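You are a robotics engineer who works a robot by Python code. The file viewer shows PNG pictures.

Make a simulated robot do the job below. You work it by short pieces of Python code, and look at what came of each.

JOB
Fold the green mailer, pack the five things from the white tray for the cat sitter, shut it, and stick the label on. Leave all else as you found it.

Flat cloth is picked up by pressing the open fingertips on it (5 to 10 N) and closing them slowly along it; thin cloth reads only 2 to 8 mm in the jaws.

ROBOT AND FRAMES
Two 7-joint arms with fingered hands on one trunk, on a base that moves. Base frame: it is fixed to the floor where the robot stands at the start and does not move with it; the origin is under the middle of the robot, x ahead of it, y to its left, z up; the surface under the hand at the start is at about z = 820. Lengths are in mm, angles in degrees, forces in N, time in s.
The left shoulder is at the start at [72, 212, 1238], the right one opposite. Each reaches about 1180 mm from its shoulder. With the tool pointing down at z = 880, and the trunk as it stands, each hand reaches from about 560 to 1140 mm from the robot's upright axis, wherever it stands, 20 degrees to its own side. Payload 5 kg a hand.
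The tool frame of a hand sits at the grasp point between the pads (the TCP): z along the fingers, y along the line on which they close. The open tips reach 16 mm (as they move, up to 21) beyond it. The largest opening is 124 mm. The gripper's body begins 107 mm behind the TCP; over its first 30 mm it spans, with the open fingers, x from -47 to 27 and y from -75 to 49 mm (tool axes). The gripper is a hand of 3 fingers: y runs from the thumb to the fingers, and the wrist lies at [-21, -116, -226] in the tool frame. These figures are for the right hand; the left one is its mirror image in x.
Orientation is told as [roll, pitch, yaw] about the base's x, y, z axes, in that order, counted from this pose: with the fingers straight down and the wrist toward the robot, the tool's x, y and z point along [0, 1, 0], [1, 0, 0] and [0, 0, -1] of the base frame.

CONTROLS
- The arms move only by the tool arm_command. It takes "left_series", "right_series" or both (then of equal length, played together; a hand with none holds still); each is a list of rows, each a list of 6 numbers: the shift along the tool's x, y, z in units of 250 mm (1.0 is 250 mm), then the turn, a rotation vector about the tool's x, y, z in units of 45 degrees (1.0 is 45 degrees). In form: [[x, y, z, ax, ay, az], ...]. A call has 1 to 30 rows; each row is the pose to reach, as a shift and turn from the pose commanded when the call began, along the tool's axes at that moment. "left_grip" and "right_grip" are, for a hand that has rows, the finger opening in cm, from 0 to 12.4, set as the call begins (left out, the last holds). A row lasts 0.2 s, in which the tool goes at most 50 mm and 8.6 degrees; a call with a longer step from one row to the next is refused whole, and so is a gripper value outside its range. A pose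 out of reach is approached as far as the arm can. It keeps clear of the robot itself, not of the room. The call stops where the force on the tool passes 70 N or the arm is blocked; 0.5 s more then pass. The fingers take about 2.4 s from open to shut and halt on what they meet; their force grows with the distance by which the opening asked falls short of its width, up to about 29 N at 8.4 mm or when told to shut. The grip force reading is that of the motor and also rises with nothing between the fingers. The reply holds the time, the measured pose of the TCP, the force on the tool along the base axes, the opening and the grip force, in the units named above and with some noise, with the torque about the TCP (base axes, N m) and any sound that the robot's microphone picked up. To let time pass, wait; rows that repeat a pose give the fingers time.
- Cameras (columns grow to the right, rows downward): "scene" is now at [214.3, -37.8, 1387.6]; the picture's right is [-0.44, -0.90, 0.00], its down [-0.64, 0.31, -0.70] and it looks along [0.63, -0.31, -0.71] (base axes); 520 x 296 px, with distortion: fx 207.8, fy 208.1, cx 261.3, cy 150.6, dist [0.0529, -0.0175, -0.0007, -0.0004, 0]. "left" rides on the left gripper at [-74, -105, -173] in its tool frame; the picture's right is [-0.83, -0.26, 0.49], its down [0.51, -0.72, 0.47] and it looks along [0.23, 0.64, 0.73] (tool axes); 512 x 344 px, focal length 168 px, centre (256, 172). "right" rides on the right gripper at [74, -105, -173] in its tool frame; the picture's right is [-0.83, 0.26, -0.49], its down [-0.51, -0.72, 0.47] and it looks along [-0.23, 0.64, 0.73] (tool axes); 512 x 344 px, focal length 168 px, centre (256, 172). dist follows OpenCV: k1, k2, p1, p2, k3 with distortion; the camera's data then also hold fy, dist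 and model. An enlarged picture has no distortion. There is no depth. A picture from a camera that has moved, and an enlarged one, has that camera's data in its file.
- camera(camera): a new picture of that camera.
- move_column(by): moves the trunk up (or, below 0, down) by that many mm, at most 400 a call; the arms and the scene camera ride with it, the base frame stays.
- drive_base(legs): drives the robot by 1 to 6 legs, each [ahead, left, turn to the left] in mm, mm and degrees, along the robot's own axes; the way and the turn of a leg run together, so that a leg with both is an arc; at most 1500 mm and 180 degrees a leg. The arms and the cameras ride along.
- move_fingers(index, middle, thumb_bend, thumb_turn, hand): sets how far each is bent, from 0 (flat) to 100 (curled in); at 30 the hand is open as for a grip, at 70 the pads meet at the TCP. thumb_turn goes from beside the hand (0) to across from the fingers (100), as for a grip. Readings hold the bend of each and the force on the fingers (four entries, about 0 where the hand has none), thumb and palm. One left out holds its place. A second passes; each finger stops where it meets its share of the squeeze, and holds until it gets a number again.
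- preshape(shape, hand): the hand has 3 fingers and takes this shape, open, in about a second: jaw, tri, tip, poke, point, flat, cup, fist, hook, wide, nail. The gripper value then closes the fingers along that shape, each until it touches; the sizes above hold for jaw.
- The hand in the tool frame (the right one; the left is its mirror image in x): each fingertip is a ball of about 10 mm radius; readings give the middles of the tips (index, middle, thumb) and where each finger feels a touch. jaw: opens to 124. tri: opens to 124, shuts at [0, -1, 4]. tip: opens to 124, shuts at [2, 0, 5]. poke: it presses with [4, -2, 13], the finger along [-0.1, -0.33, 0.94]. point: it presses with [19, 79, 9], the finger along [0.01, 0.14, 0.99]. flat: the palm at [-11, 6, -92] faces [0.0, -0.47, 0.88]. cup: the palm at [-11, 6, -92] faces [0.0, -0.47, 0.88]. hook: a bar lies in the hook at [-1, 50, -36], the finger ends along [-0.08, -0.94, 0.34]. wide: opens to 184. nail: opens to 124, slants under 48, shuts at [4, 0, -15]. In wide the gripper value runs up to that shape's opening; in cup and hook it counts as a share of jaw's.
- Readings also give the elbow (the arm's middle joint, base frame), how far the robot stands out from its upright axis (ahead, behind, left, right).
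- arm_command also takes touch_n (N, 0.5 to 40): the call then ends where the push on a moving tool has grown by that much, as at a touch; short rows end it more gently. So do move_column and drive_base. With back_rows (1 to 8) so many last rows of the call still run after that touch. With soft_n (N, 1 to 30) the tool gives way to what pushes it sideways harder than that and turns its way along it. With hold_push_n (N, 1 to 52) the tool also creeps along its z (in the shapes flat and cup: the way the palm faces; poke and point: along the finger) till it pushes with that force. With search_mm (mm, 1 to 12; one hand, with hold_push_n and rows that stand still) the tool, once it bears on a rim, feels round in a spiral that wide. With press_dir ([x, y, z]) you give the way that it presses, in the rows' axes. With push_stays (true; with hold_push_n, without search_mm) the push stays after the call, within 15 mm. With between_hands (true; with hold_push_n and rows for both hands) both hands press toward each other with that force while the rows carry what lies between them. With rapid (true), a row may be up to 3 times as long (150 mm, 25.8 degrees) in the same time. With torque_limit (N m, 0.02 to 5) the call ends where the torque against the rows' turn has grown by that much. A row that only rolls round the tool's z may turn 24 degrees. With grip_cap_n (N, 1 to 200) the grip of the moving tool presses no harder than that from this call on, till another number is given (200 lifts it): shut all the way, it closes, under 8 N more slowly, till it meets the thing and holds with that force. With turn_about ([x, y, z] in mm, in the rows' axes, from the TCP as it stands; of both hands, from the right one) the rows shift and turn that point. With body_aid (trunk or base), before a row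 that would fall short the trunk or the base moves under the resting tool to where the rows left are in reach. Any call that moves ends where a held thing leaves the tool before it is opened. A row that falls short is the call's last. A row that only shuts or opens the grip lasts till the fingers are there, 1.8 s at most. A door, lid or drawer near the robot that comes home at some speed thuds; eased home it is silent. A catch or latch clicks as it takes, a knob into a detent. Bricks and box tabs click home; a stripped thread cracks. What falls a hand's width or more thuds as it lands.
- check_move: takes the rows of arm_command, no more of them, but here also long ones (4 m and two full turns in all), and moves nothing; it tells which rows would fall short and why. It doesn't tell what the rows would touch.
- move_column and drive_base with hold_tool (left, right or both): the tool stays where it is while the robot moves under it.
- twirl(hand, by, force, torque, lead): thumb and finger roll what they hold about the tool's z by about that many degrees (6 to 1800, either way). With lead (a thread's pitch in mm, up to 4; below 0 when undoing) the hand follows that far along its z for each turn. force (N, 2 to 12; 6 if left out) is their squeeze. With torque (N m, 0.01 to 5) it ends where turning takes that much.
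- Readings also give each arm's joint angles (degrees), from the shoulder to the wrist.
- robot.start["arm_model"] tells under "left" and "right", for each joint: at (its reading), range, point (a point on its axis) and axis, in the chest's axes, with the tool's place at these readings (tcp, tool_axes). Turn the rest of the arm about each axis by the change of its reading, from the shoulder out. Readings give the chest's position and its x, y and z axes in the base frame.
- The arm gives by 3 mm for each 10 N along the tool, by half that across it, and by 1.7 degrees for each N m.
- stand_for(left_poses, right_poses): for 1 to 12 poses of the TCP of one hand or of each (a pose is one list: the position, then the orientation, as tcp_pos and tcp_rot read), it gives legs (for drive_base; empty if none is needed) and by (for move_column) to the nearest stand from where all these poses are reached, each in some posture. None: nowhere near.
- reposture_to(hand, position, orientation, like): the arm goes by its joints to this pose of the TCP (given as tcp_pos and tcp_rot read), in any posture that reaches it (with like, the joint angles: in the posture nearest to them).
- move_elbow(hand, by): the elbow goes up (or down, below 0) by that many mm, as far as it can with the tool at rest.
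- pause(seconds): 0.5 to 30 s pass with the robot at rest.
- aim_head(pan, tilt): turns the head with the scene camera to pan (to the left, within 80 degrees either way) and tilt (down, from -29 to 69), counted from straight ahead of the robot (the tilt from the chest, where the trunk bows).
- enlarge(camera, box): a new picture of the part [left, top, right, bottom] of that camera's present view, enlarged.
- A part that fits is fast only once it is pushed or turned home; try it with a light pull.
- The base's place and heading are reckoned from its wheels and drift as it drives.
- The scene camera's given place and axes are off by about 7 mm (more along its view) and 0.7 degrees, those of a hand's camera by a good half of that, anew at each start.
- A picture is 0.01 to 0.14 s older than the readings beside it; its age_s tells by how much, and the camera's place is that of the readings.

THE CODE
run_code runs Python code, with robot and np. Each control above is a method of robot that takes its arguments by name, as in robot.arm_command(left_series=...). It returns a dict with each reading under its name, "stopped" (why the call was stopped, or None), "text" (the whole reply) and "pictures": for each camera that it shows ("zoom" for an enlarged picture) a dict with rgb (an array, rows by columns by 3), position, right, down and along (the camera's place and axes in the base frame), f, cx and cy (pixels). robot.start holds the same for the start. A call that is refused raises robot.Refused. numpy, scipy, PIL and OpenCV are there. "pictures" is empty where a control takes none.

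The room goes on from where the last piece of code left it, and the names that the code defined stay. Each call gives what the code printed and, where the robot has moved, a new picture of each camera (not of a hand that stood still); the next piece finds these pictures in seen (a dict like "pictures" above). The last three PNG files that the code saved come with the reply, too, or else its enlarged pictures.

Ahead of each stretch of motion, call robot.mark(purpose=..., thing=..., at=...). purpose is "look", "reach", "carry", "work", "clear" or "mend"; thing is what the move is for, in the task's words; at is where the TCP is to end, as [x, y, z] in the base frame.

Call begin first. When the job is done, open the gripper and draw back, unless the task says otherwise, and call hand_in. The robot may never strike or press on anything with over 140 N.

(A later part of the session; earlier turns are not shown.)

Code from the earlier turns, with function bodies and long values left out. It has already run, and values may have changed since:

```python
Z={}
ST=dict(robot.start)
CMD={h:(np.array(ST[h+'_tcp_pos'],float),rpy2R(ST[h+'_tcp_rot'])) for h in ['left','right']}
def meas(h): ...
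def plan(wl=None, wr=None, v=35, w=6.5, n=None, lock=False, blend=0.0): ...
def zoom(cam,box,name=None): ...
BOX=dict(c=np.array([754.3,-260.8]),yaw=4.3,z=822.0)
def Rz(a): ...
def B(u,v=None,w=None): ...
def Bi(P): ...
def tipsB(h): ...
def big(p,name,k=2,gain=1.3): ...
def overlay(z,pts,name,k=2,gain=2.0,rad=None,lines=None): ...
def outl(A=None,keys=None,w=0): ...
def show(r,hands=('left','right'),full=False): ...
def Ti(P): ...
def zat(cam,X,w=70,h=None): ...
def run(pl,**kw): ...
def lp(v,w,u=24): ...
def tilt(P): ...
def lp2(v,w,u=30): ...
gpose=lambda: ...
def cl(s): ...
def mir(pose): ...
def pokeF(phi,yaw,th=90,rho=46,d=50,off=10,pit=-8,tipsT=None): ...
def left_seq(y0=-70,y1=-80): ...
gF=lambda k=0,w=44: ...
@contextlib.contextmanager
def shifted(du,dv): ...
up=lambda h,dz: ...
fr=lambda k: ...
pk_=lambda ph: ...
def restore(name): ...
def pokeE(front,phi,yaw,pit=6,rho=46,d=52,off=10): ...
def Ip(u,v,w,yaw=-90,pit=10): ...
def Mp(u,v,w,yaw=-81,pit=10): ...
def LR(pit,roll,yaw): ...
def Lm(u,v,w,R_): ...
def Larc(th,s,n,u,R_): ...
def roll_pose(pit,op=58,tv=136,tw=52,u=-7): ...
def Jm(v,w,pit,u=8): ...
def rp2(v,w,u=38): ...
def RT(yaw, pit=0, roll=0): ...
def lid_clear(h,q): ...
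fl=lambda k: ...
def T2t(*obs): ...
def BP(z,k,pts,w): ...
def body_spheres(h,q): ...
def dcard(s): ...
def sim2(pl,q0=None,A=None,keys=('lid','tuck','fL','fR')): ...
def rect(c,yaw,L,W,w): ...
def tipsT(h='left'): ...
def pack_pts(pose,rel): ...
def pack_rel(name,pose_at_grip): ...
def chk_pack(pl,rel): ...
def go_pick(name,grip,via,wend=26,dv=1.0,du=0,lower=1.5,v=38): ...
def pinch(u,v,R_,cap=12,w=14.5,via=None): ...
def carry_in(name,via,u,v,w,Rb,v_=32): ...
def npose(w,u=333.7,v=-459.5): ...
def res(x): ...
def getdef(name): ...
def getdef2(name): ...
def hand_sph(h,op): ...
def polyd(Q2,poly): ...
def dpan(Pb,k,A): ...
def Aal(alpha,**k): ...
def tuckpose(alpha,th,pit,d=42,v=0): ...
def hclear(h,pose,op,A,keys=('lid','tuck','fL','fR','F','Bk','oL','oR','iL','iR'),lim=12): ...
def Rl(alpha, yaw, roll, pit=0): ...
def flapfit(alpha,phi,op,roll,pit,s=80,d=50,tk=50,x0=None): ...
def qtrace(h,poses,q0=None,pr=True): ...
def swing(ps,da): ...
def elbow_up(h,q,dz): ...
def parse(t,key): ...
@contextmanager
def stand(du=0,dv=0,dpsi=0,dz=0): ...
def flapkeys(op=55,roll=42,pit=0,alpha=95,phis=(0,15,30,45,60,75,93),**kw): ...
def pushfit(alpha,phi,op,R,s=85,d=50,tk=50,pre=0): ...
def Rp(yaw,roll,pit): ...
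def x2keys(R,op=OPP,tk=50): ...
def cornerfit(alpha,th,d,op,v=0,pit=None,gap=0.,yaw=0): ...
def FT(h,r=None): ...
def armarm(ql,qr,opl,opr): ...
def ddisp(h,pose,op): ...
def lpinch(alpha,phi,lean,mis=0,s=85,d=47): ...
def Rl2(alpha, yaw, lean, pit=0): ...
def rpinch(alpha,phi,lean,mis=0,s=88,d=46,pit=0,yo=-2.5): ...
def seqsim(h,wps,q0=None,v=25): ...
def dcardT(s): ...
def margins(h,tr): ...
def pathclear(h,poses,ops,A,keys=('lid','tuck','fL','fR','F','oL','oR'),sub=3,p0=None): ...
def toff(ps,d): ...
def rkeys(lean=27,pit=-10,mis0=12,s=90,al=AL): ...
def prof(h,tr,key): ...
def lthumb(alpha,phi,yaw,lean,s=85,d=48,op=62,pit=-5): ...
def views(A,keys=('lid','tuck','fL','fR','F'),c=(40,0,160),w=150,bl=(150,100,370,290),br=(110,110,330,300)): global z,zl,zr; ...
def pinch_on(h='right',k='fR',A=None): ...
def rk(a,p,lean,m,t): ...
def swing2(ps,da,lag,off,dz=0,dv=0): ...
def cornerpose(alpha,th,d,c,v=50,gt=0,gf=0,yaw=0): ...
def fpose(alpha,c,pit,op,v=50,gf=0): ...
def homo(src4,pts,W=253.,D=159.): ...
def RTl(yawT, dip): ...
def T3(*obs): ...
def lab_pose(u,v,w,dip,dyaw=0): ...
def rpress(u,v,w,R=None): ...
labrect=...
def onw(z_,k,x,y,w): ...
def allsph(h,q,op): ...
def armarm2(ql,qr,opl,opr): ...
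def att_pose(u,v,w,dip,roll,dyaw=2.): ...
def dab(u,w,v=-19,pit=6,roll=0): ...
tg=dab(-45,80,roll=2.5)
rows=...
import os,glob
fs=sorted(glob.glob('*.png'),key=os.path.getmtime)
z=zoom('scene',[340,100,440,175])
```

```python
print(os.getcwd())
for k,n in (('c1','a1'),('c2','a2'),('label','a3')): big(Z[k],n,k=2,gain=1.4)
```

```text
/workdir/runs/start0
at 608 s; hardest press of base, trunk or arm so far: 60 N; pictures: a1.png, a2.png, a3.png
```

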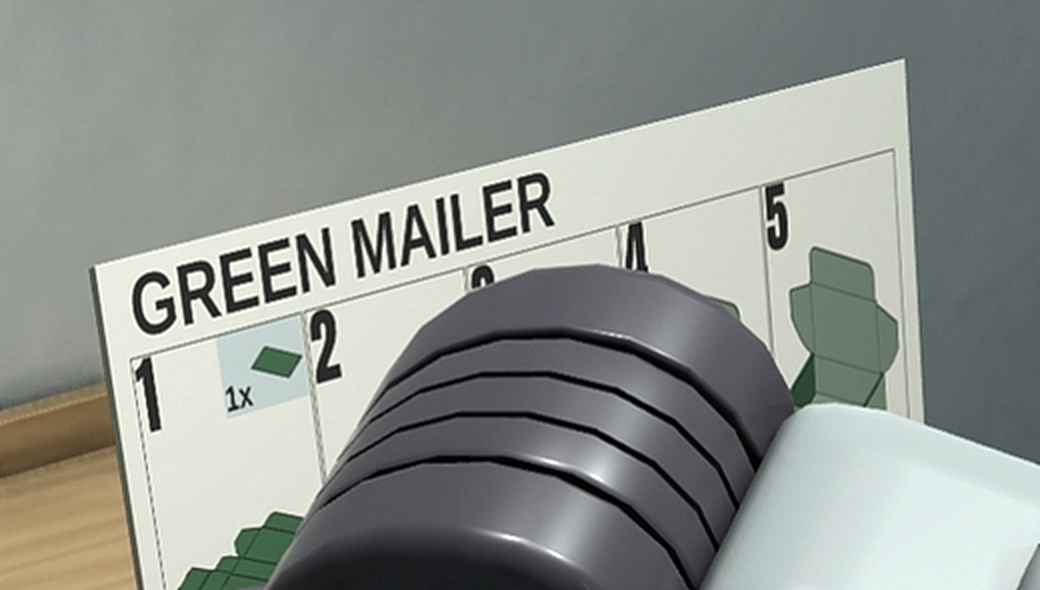

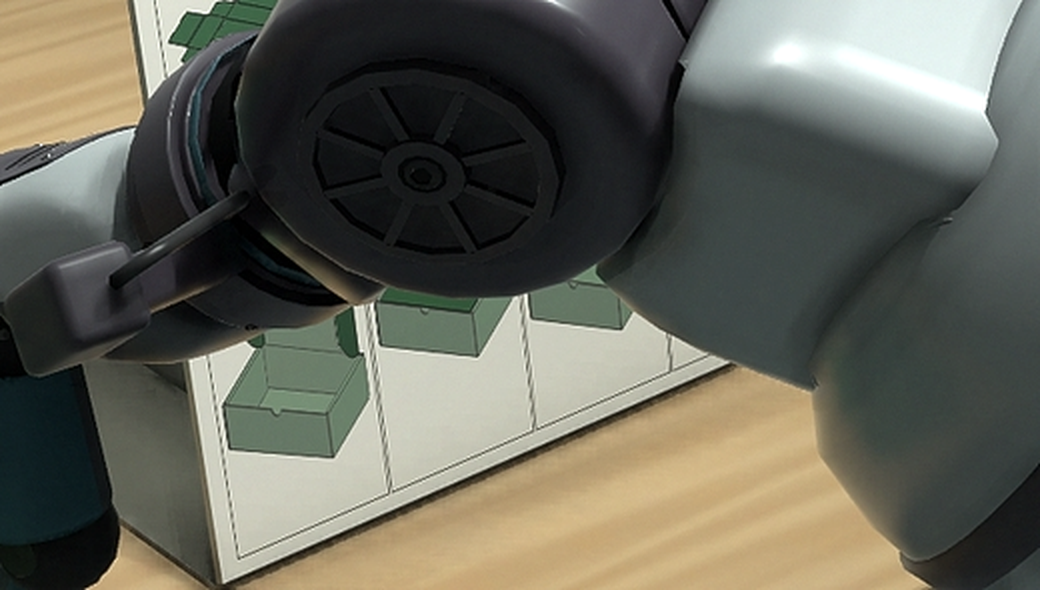

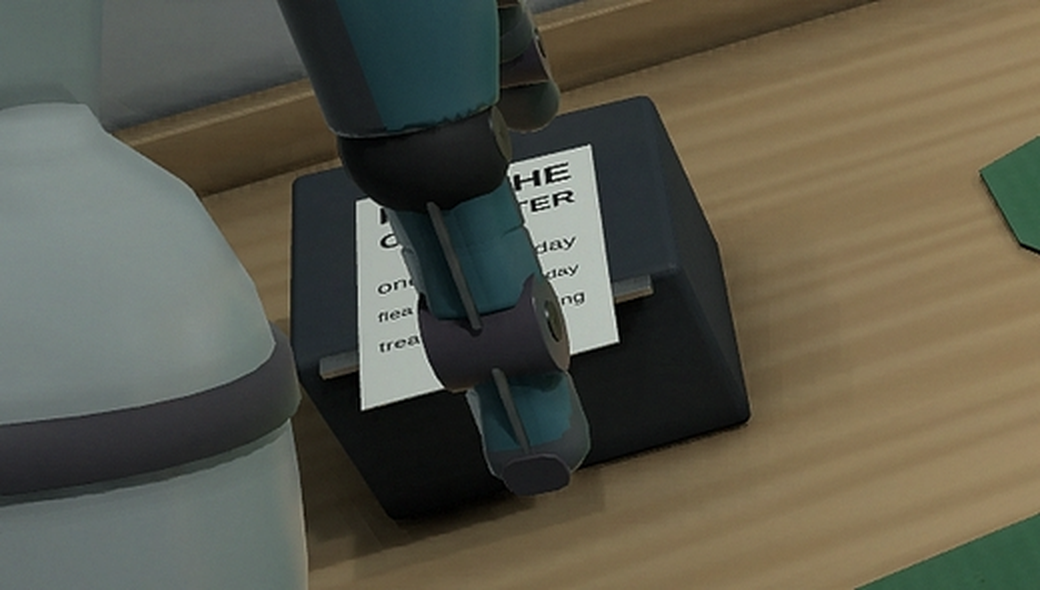

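```python
tg=dab(-46,107,v=-5,roll=0)
robot.mark(purpose='work',thing='label',at=[float(x) for x in tg[0]])
rows=[dab(-45,89,roll=2.5),dab(-45,99,roll=2.5),dab(-45,107,v=-16,roll=1.5),tg]
r=run({'right':rows},quiet=True); show(ST,('right',)); print(tipsB('right'),FT('right'),'cmd',Bi(tg[0]).round(1),Bi(CMD['right'][0]).round(1))
print(ST['text'].split('robot x')[1][:200])
z=zoom('right',[190,120,310,250]); big(z,'a',k=2,gain=2.0)
z=zoom('scene',[125,70,265,150]); overlay(z,[],'b',k=2.6,gain=1.2,lines=labrect()+outl(keys=['lid'],w=-2.5))
```

```text
!! off right 19.3 2.6
R B [-83.5, -2.0, 96.3] r [0.5, 8.5, -0.3] F [-0.3, -0.7, 4.8] w 50.8 gf 0.1 ff [4.5, 0.0, 0.0, 0.0, 0.0, 0.0]
  > right_touch: [[13.6, 35.4, 16.1], -, -]
[[ -49.9    6.    86. ]
 [ -49.3  -17.5   86.8]
 [-120.    -1.5   98.8]] (array([-0.6, -0.5,  4.8]), array([ 0.05, -0.15, -0.08])) cmd [-79.8  -1.5 115.3] [-83.5  -2.   96.3]
, y, heading: [55.0, -444.4, 3.8]
stands out: [937.0, 260.0, 756.0, 312.0]
chest position: [105.7, -441.9, 1252.3]
chest axes: [[0.8901, 0.0595, -0.4518], [-0.0666, 0.9978, 0.0002], [0.4508, 0.0299, 0
at 610 s; hardest press of base, trunk or arm so far: 60 N; pictures: scene, right, a.png, b.png
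```

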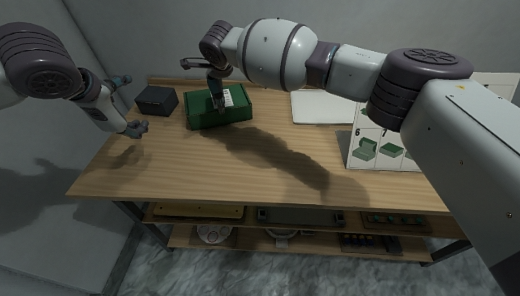

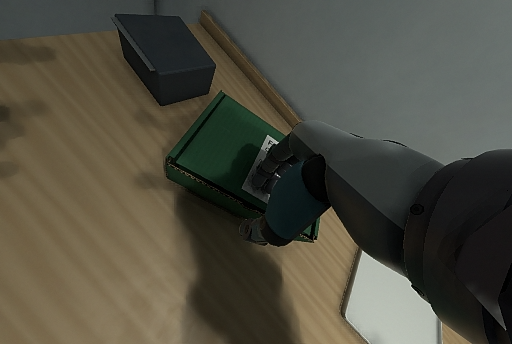

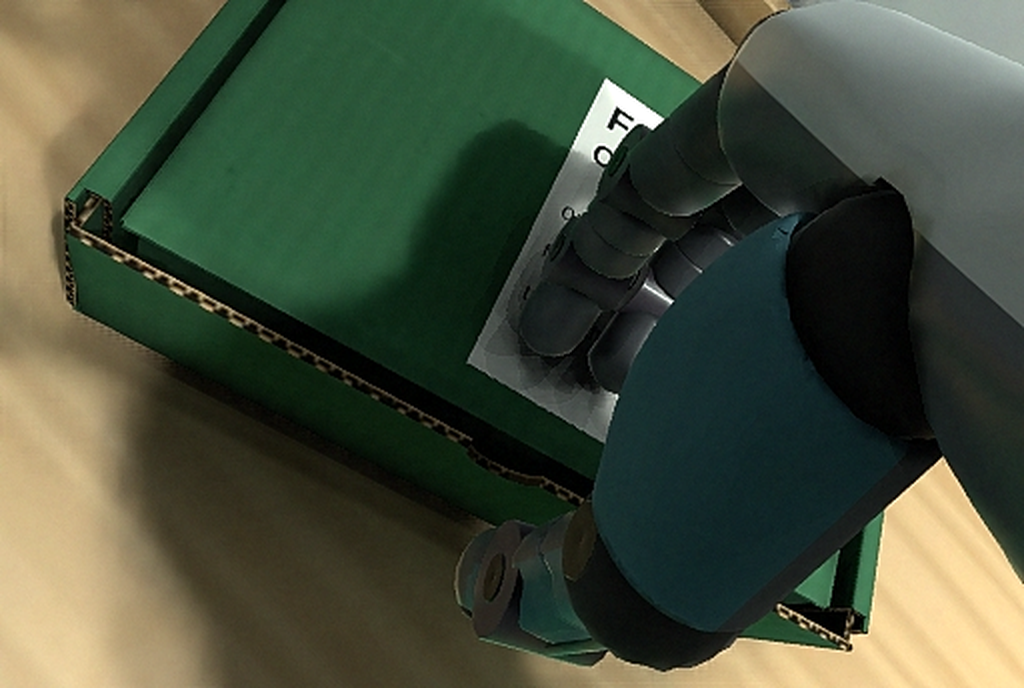

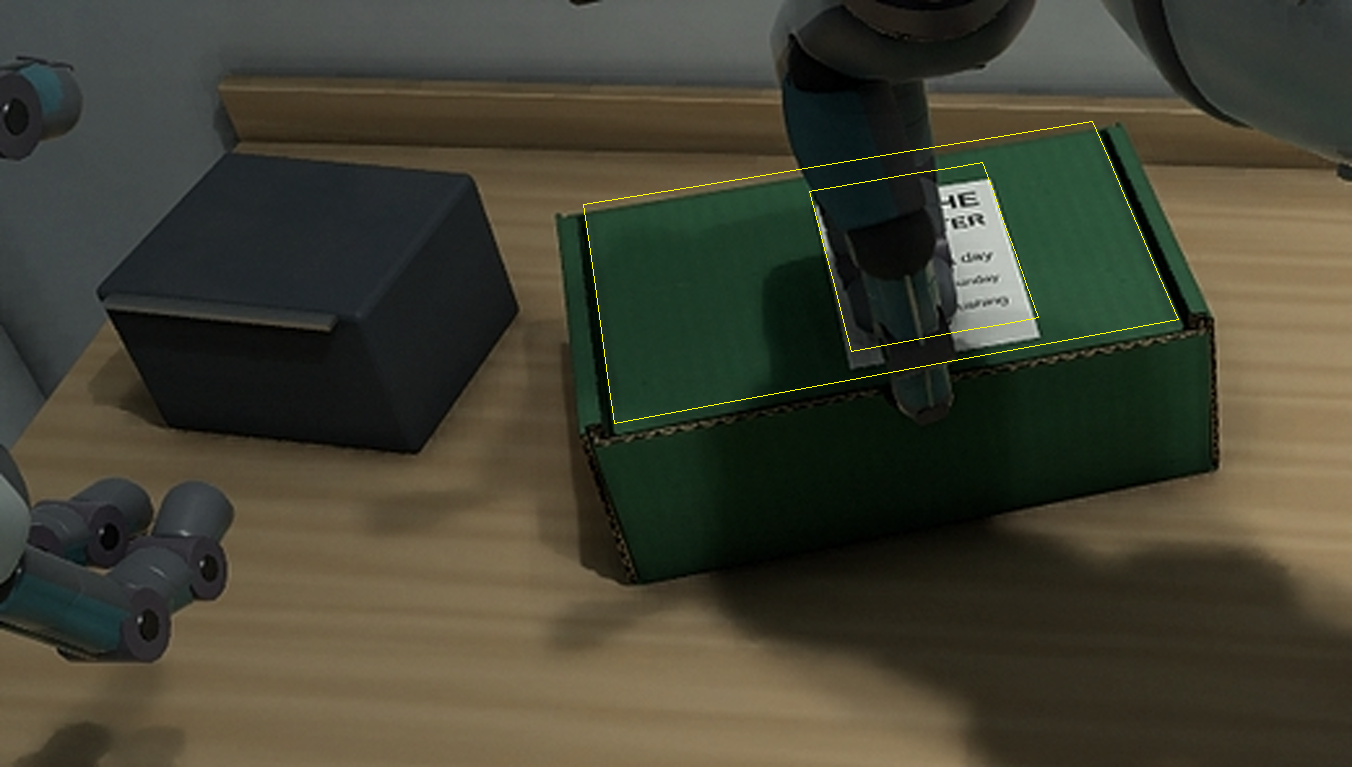

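```python
p,R=meas('right') if isinstance(meas('right'),tuple) else CMD['right']
CMD['right']=(p-np.array([0,0,2.4]),R)
cw=lambda u: 86.7+(u+50)*0.041
D=lambda u,v,dw,roll: dab(u,cw(u)+dw,v=v,pit=8,roll=roll)
def hop(a,b,ra,rb):
    (u0,v0),(u1,v1)=a,b; m=lambda t,dw: D(u0+(u1-u0)*t,v0+(v1-v0)*t,dw,ra+(rb-ra)*t)
    return [m(0,3),m(.1,9),m(.6,10),m(.97,5),m(1,-3),m(1,-7.5),m(1,-7.5)]
P=[(-49.5,-5.7),(-10,-4),(29,-4)]
rows=[D(*P[0],-5,0),D(*P[0],-7.5,0),D(*P[0],-7.5,0)]+hop(P[0],P[1],0,0)+hop(P[1],P[2],0,0)+[D(29,-4,3,0),D(29,-7,9,0.5),D(29,-20,10,2.5)]
print(margins('right',qtrace('right',rows)))
robot.mark(purpose='work',thing='label',at=[float(x) for x in rows[-4][0]])
r=run({'right':rows},quiet=True); show(ST,('right',)); print(tipsB('right'),FT('right'),'cmd',Bi(rows[-1][0]).round(1))
z=zoom('right',[180,140,310,280]); big(z,'a',k=2,gain=2.0)
z=zoom('scene',[125,70,265,150]); overlay(z,[],'b',k=2.6,gain=1.2,lines=labrect()+outl(keys=['lid'],w=-2.5))
```

```text
{'card': 161, 'wall': 554, 'table': 248, 'err': 0, 'q4': 47, 'q6': 67, 'q7': 47, 'q6min': 62}
R B [-3.8, -17.5, 110.6] r [2.3, 8.1, 0.4] F [1.0, -0.5, -0.2] w 51.4 gf 0.0 ff [0.1, 0.0, 0.0, 0.0, 0.0, 0.0]
[[ 29.8  -9.  100.8]
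 [ 30.6 -32.5 100.9]
 [-40.3 -17.4 112.9]] (array([ 0.7, -0.9, -0.2]), array([ 0.03, -0.01,  0.01])) cmd [ -4.5 -16.9 109.5]
at 614 s; hardest press of base, trunk or arm so far: 60 N; pictures: scene, right, a.png, b.png
```

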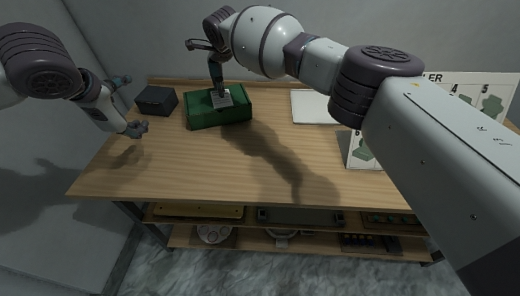

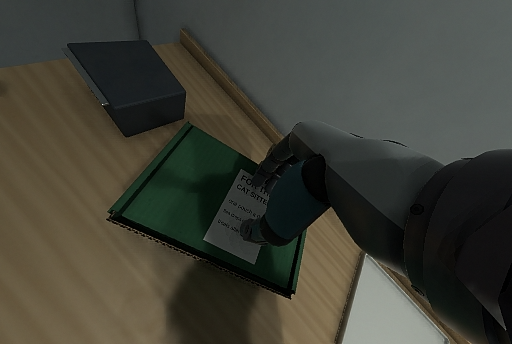

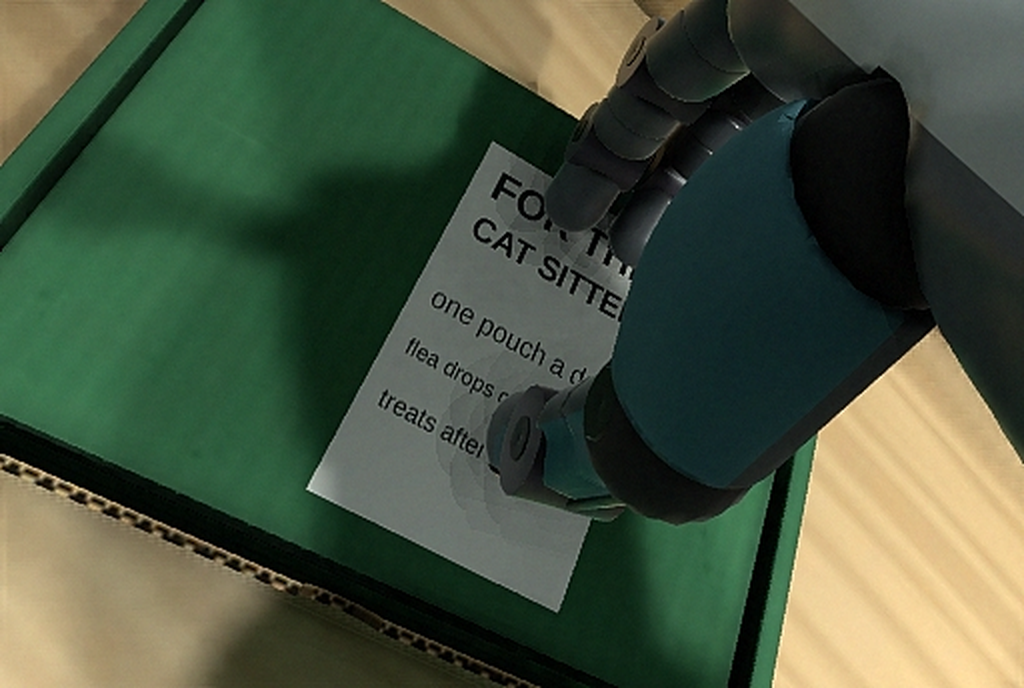

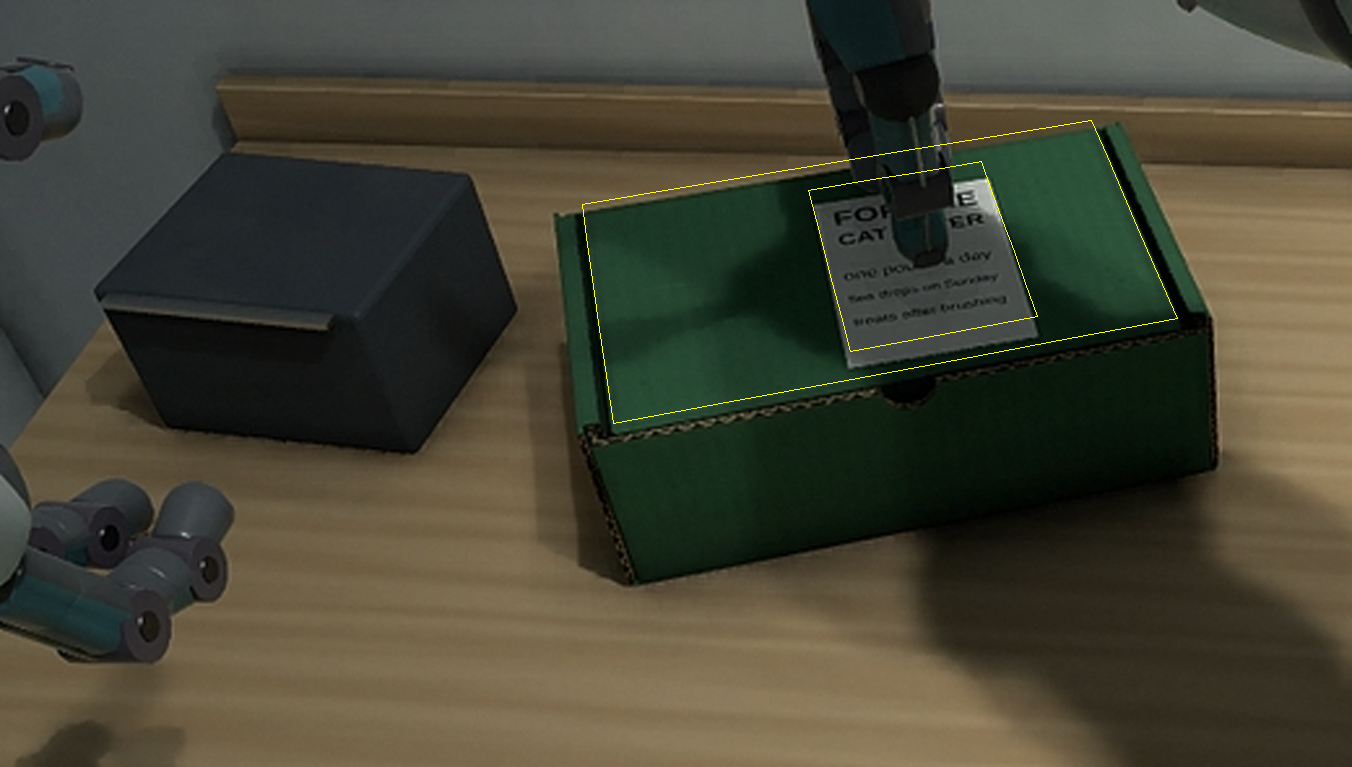

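```python
print(BOX)
for l in outl(keys=['lid'],w=-2.5): print(Bi(np.array(l)).round(1).tolist())
z1=zoom('right',[160,105,230,165]); big(z1,'a',k=2,gain=2.0)
z2=zoom('scene',[232,78,262,102]); big(z2,'b',k=2,gain=1.8)
z3=zat('left',B(20,100,50),w=110); big(z3,'c',k=2,gain=1.6)
```

```text
{'c': array([ 961.9118697 , -162.61595385]), 'yaw': np.float64(24.413167211160744), 'z': 822.0}
[[79.4, 113.0, 79.0], [-71.0, 113.0, 73.8], [-71.0, -113.0, 73.8], [79.4, -113.0, 79.0], [79.4, 113.0, 79.0]]
at 614 s; hardest press of base, trunk or arm so far: 60 N; pictures: a.png, b.png, c.png
```

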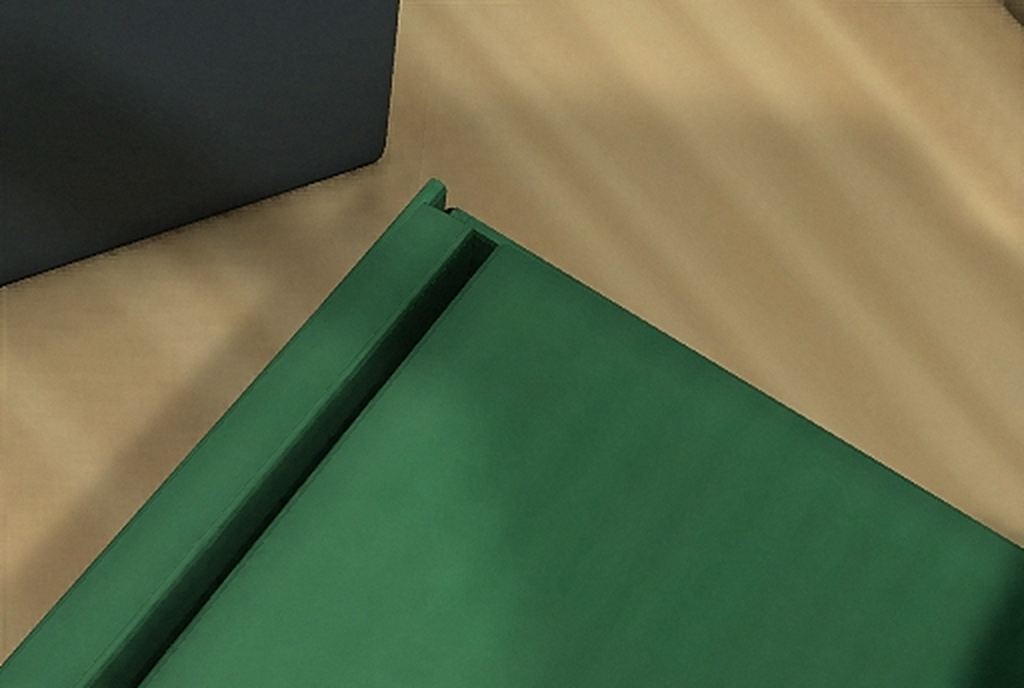

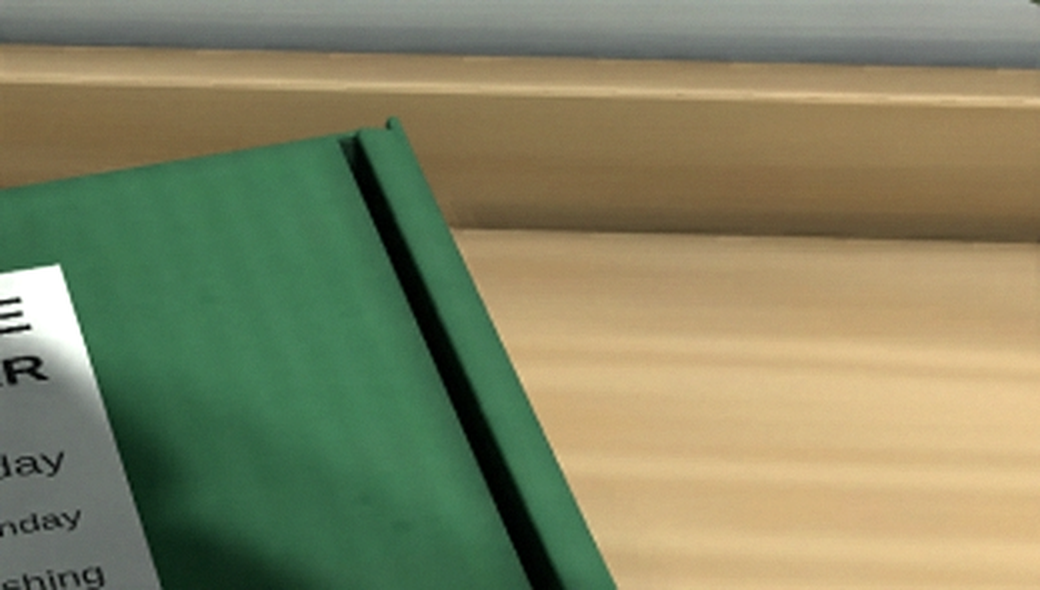

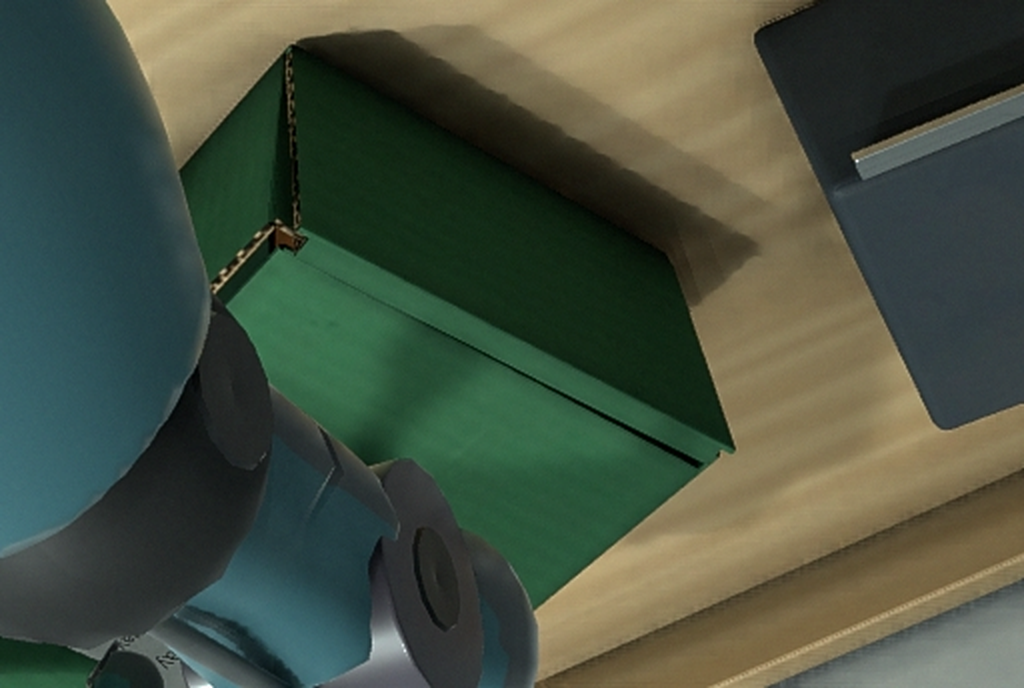

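```python
P=[(29,-33),(-10,-32),(-50,-31)]
rows=[D(29,-31,5,4.5),D(*P[0],-3,5),D(*P[0],-7.5,5),D(*P[0],-7.5,5)]+hop(P[0],P[1],5,5)+hop(P[1],P[2],5,5)+[D(*P[2],3,5),D(-51,-32,14,5),D(-56,-36,28,6)]
print(margins('right',qtrace('right',rows)))
robot.mark(purpose='work',thing='label',at=[float(x) for x in rows[-4][0]])
r=run({'right':rows},quiet=True); show(ST,('right',)); print(tipsB('right'),FT('right'),'cmd',Bi(rows[-1][0]).round(1))
z=zoom('right',[180,110,310,230]); big(z,'a',k=2,gain=2.0)
z=zoom('scene',[125,70,265,150]); overlay(z,[],'b',k=2.6,gain=1.2,lines=labrect(u0=-6))
```

```text
{'card': 131, 'wall': 598, 'table': 241, 'err': 0, 'q4': 48, 'q6': 65, 'q7': 45, 'q6min': 60}
R B [-88.7, -32.5, 127.0] r [6.1, 7.9, 0.7] F [0.3, 0.3, 0.1] w 50.6 gf 0.2 ff [0.1, 0.0, 0.0, 0.1, 0.0, 0.1]
[[ -55.   -23.5  117.9]
 [ -54.7  -47.3  115. ]
 [-125.2  -32.5  129.2]] (array([0.4, 0.1, 0.1]), array([ 0.04,  0.01, -0.02])) cmd [-89.5 -33.5 124.2]
at 620 s; hardest press of base, trunk or arm so far: 60 N; pictures: scene, right, a.png, b.png
```

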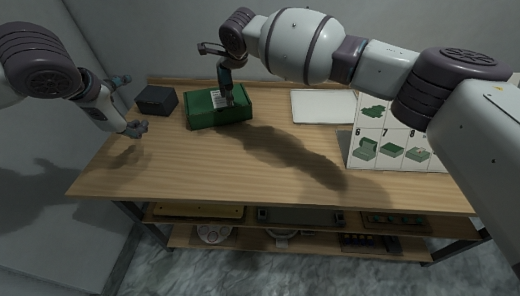

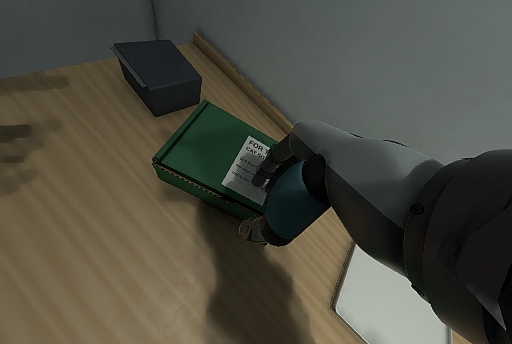

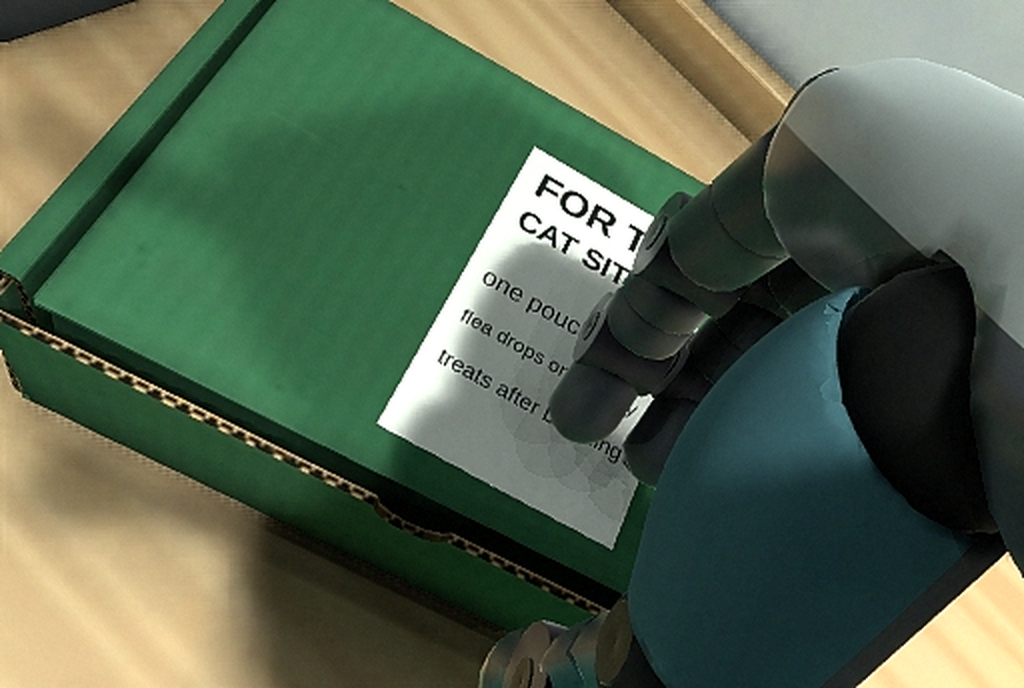

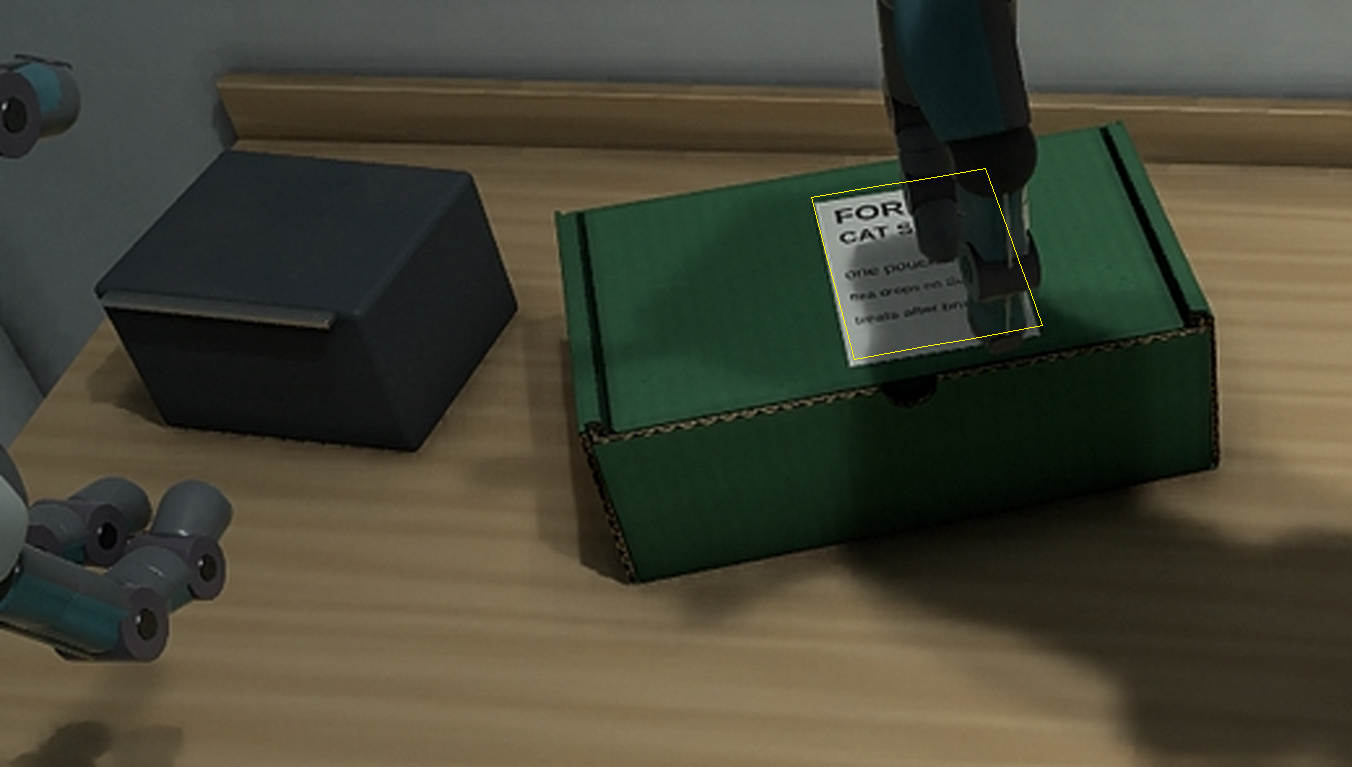

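```python
for tgt,Rr in (((-200,-130,200),Rp(-8,12,4)),((-220,-110,200),Rp(-10,10,0)),((-230,-90,190),Rp(-10,8,0)),((-130,-205,200),Rp(-20,20,-12))):
    pl=plan(None,[(CMD['right'][0]+np.array([0,0,22.])+Rz(BOX['yaw'])@np.array([-20,-12,0.]),CMD['right'][1]),(B(*tgt),Rr)],v=26,blend=1)
    print(tgt,Ti(B(*tgt)).round(0),len(pl['right']),margins('right',qtrace('right',pl['right'])))
```

```text
(-200, -130, 200) [  66. -114.  200.] 7 {'card': 126, 'wall': 651, 'table': 281, 'err': 0, 'q4': 77, 'q6': 68, 'q7': 60, 'q6min': 66}
(-220, -110, 200) [  40. -102.  200.] 7 {'card': 133, 'wall': 651, 'table': 282, 'err': 0, 'q4': 77, 'q6': 70, 'q7': 69, 'q6min': 66}
(-230, -90, 190) [ 24. -86. 190.] 7 {'card': 135, 'wall': 650, 'table': 281, 'err': 0, 'q4': 77, 'q6': 72, 'q7': 72, 'q6min': 66}
(-130, -205, 200) [ 157. -161.  200.] 8 {'card': 107, 'wall': 652, 'table': 272, 'err': 0, 'q4': 76, 'q6': 66, 'q7': 79, 'q6min': 58}
at 620 s; hardest press of base, trunk or arm so far: 60 N; pictures: none, as the robot has not moved
```

```python
tgt,Rr=(-200,-130,200),Rp(-8,12,4)
pl=plan(None,[(CMD['right'][0]+np.array([0,0,22.])+Rz(BOX['yaw'])@np.array([-20,-12,0.]),CMD['right'][1]),(B(*tgt),Rr)],v=24,blend=1)
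robot.mark(purpose='clear',thing='green mailer',at=[float(x) for x in B(*tgt)])
r=run(pl,right_grip=11.0,quiet=True); show(ST)
z=zoom('scene',[175,75,265,135]); big(z,'a',k=1.5,gain=1.5)
z=zat('right',B(0,0,50),w=120); big(z,'b',k=1.5,gain=1.8)
z=zoom('scene',[100,50,440,200]); big(z,'c',k=2.6,gain=1.2)
```

```text
L B [-169.8, 235.8, 212.9] r [0.3, 68.1, 160.6] F [0.8, -0.2, -0.1] w 101.2 gf 0.0 ff [0.0, 0.1, 0.1, 0.1, 0.1, 0.0]
R B [-201.3, -130.3, 198.3] r [12.2, 4.1, -6.7] F [-0.2, -0.5, 0.1] w 109.2 gf 0.0 ff [0.0, 0.1, 0.0, 0.1, 0.1, 0.0]
at 622 s; hardest press of base, trunk or arm so far: 60 N; pictures: scene, right, a.png, b.png, c.png
```

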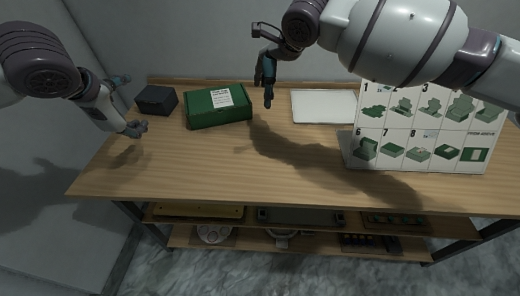

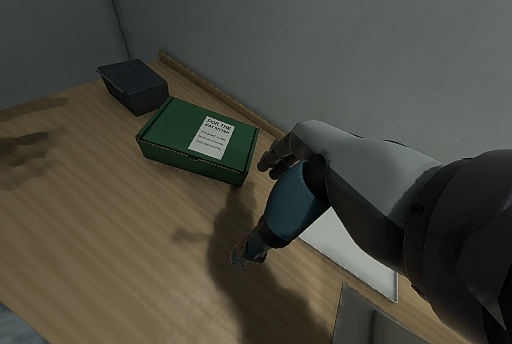

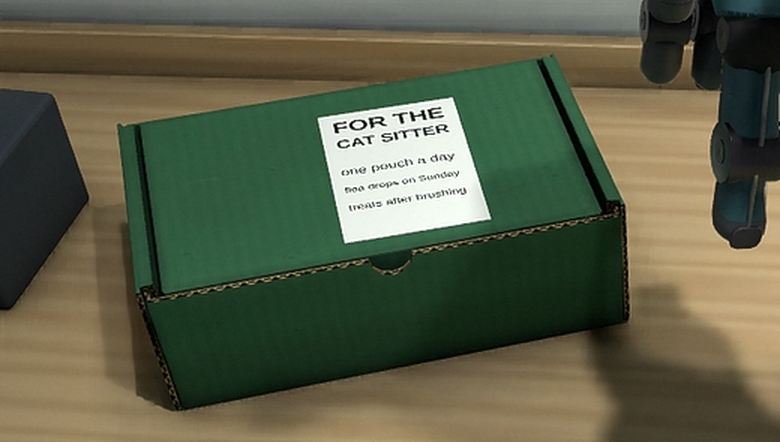

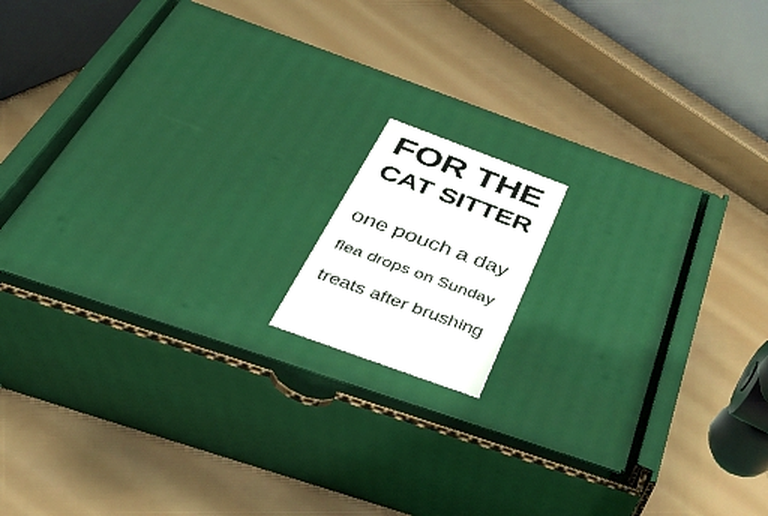

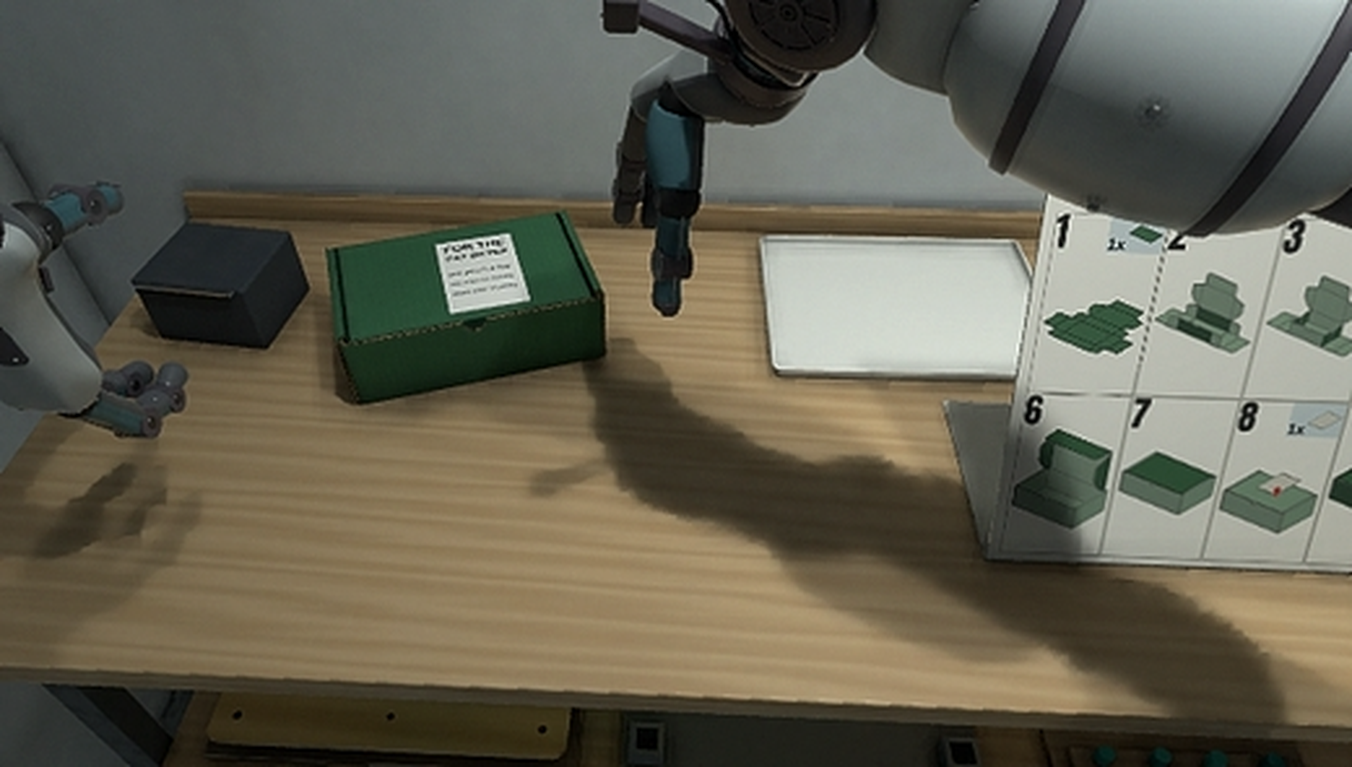

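```python
z=zoom('scene',[398,122,502,178]); big(z,'a',k=2.5,gain=1.3)
z=zat('right',B(-75,-110,70),w=45); big(z,'b',k=1.6,gain=2.4)
z=zat('left',B(-20,60,60),w=130); big(z,'c',k=1.8,gain=1.7)
```

```text
at 622 s; hardest press of base, trunk or arm so far: 60 N; pictures: a.png, b.png, c.png
```

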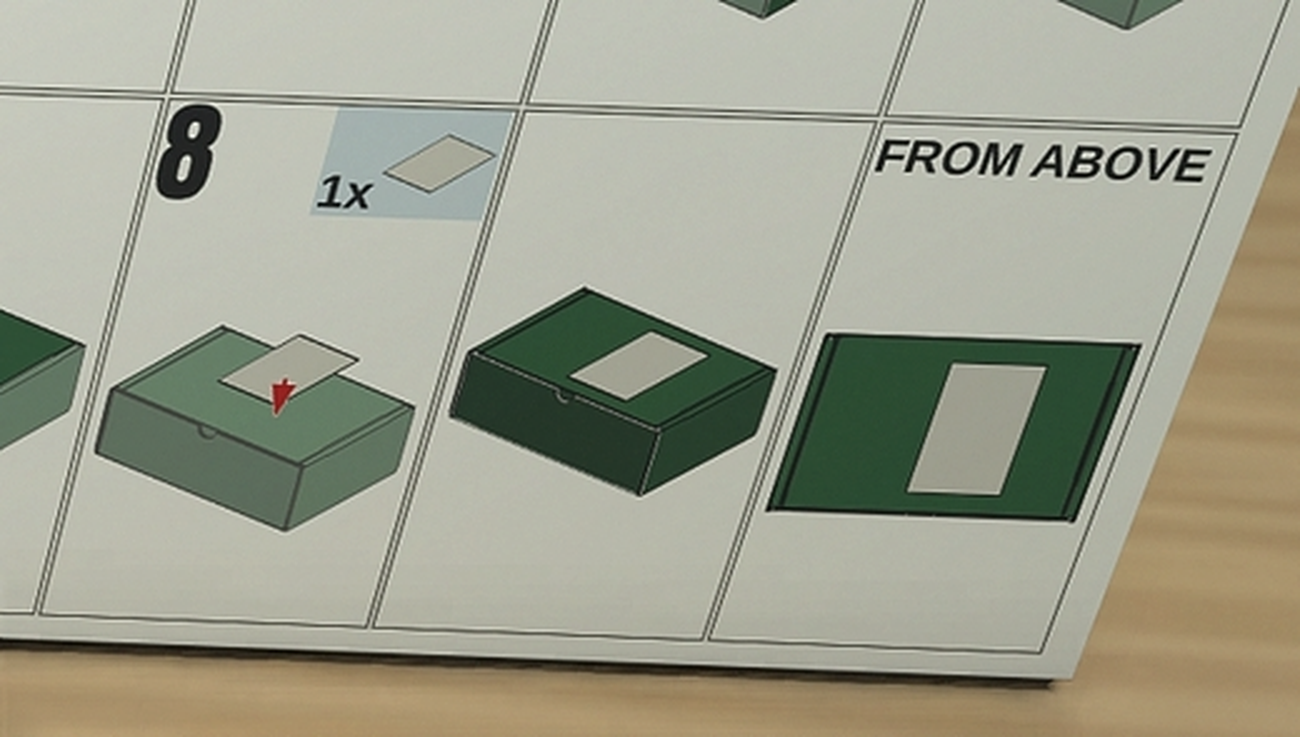

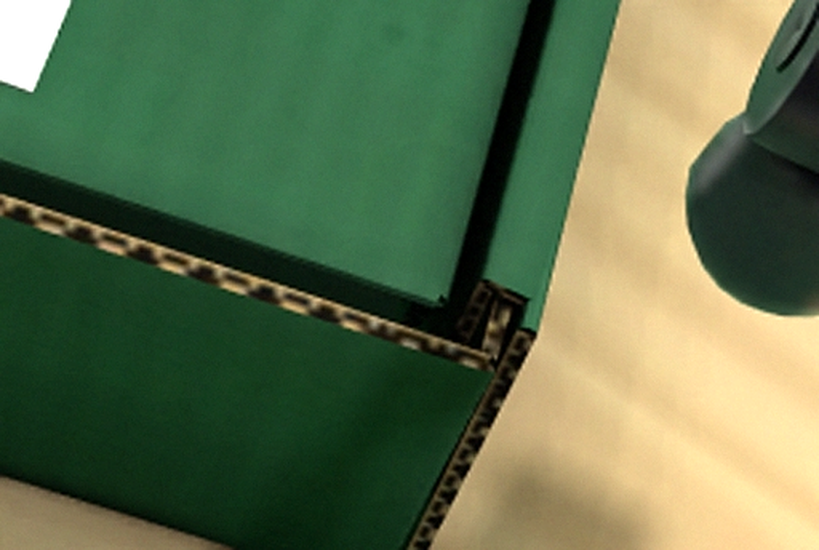

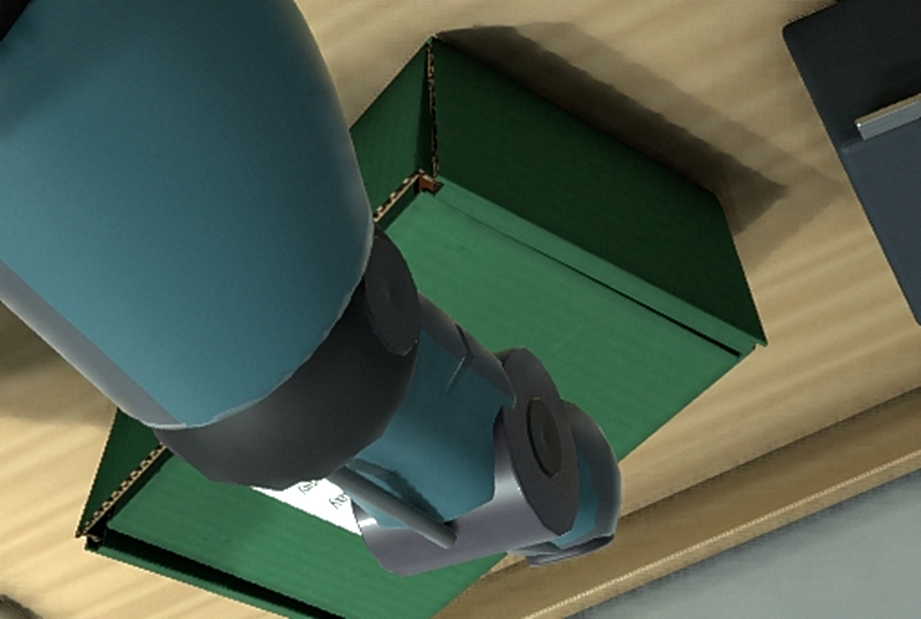

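Request:
hand_in()

```text
Handed in.
```

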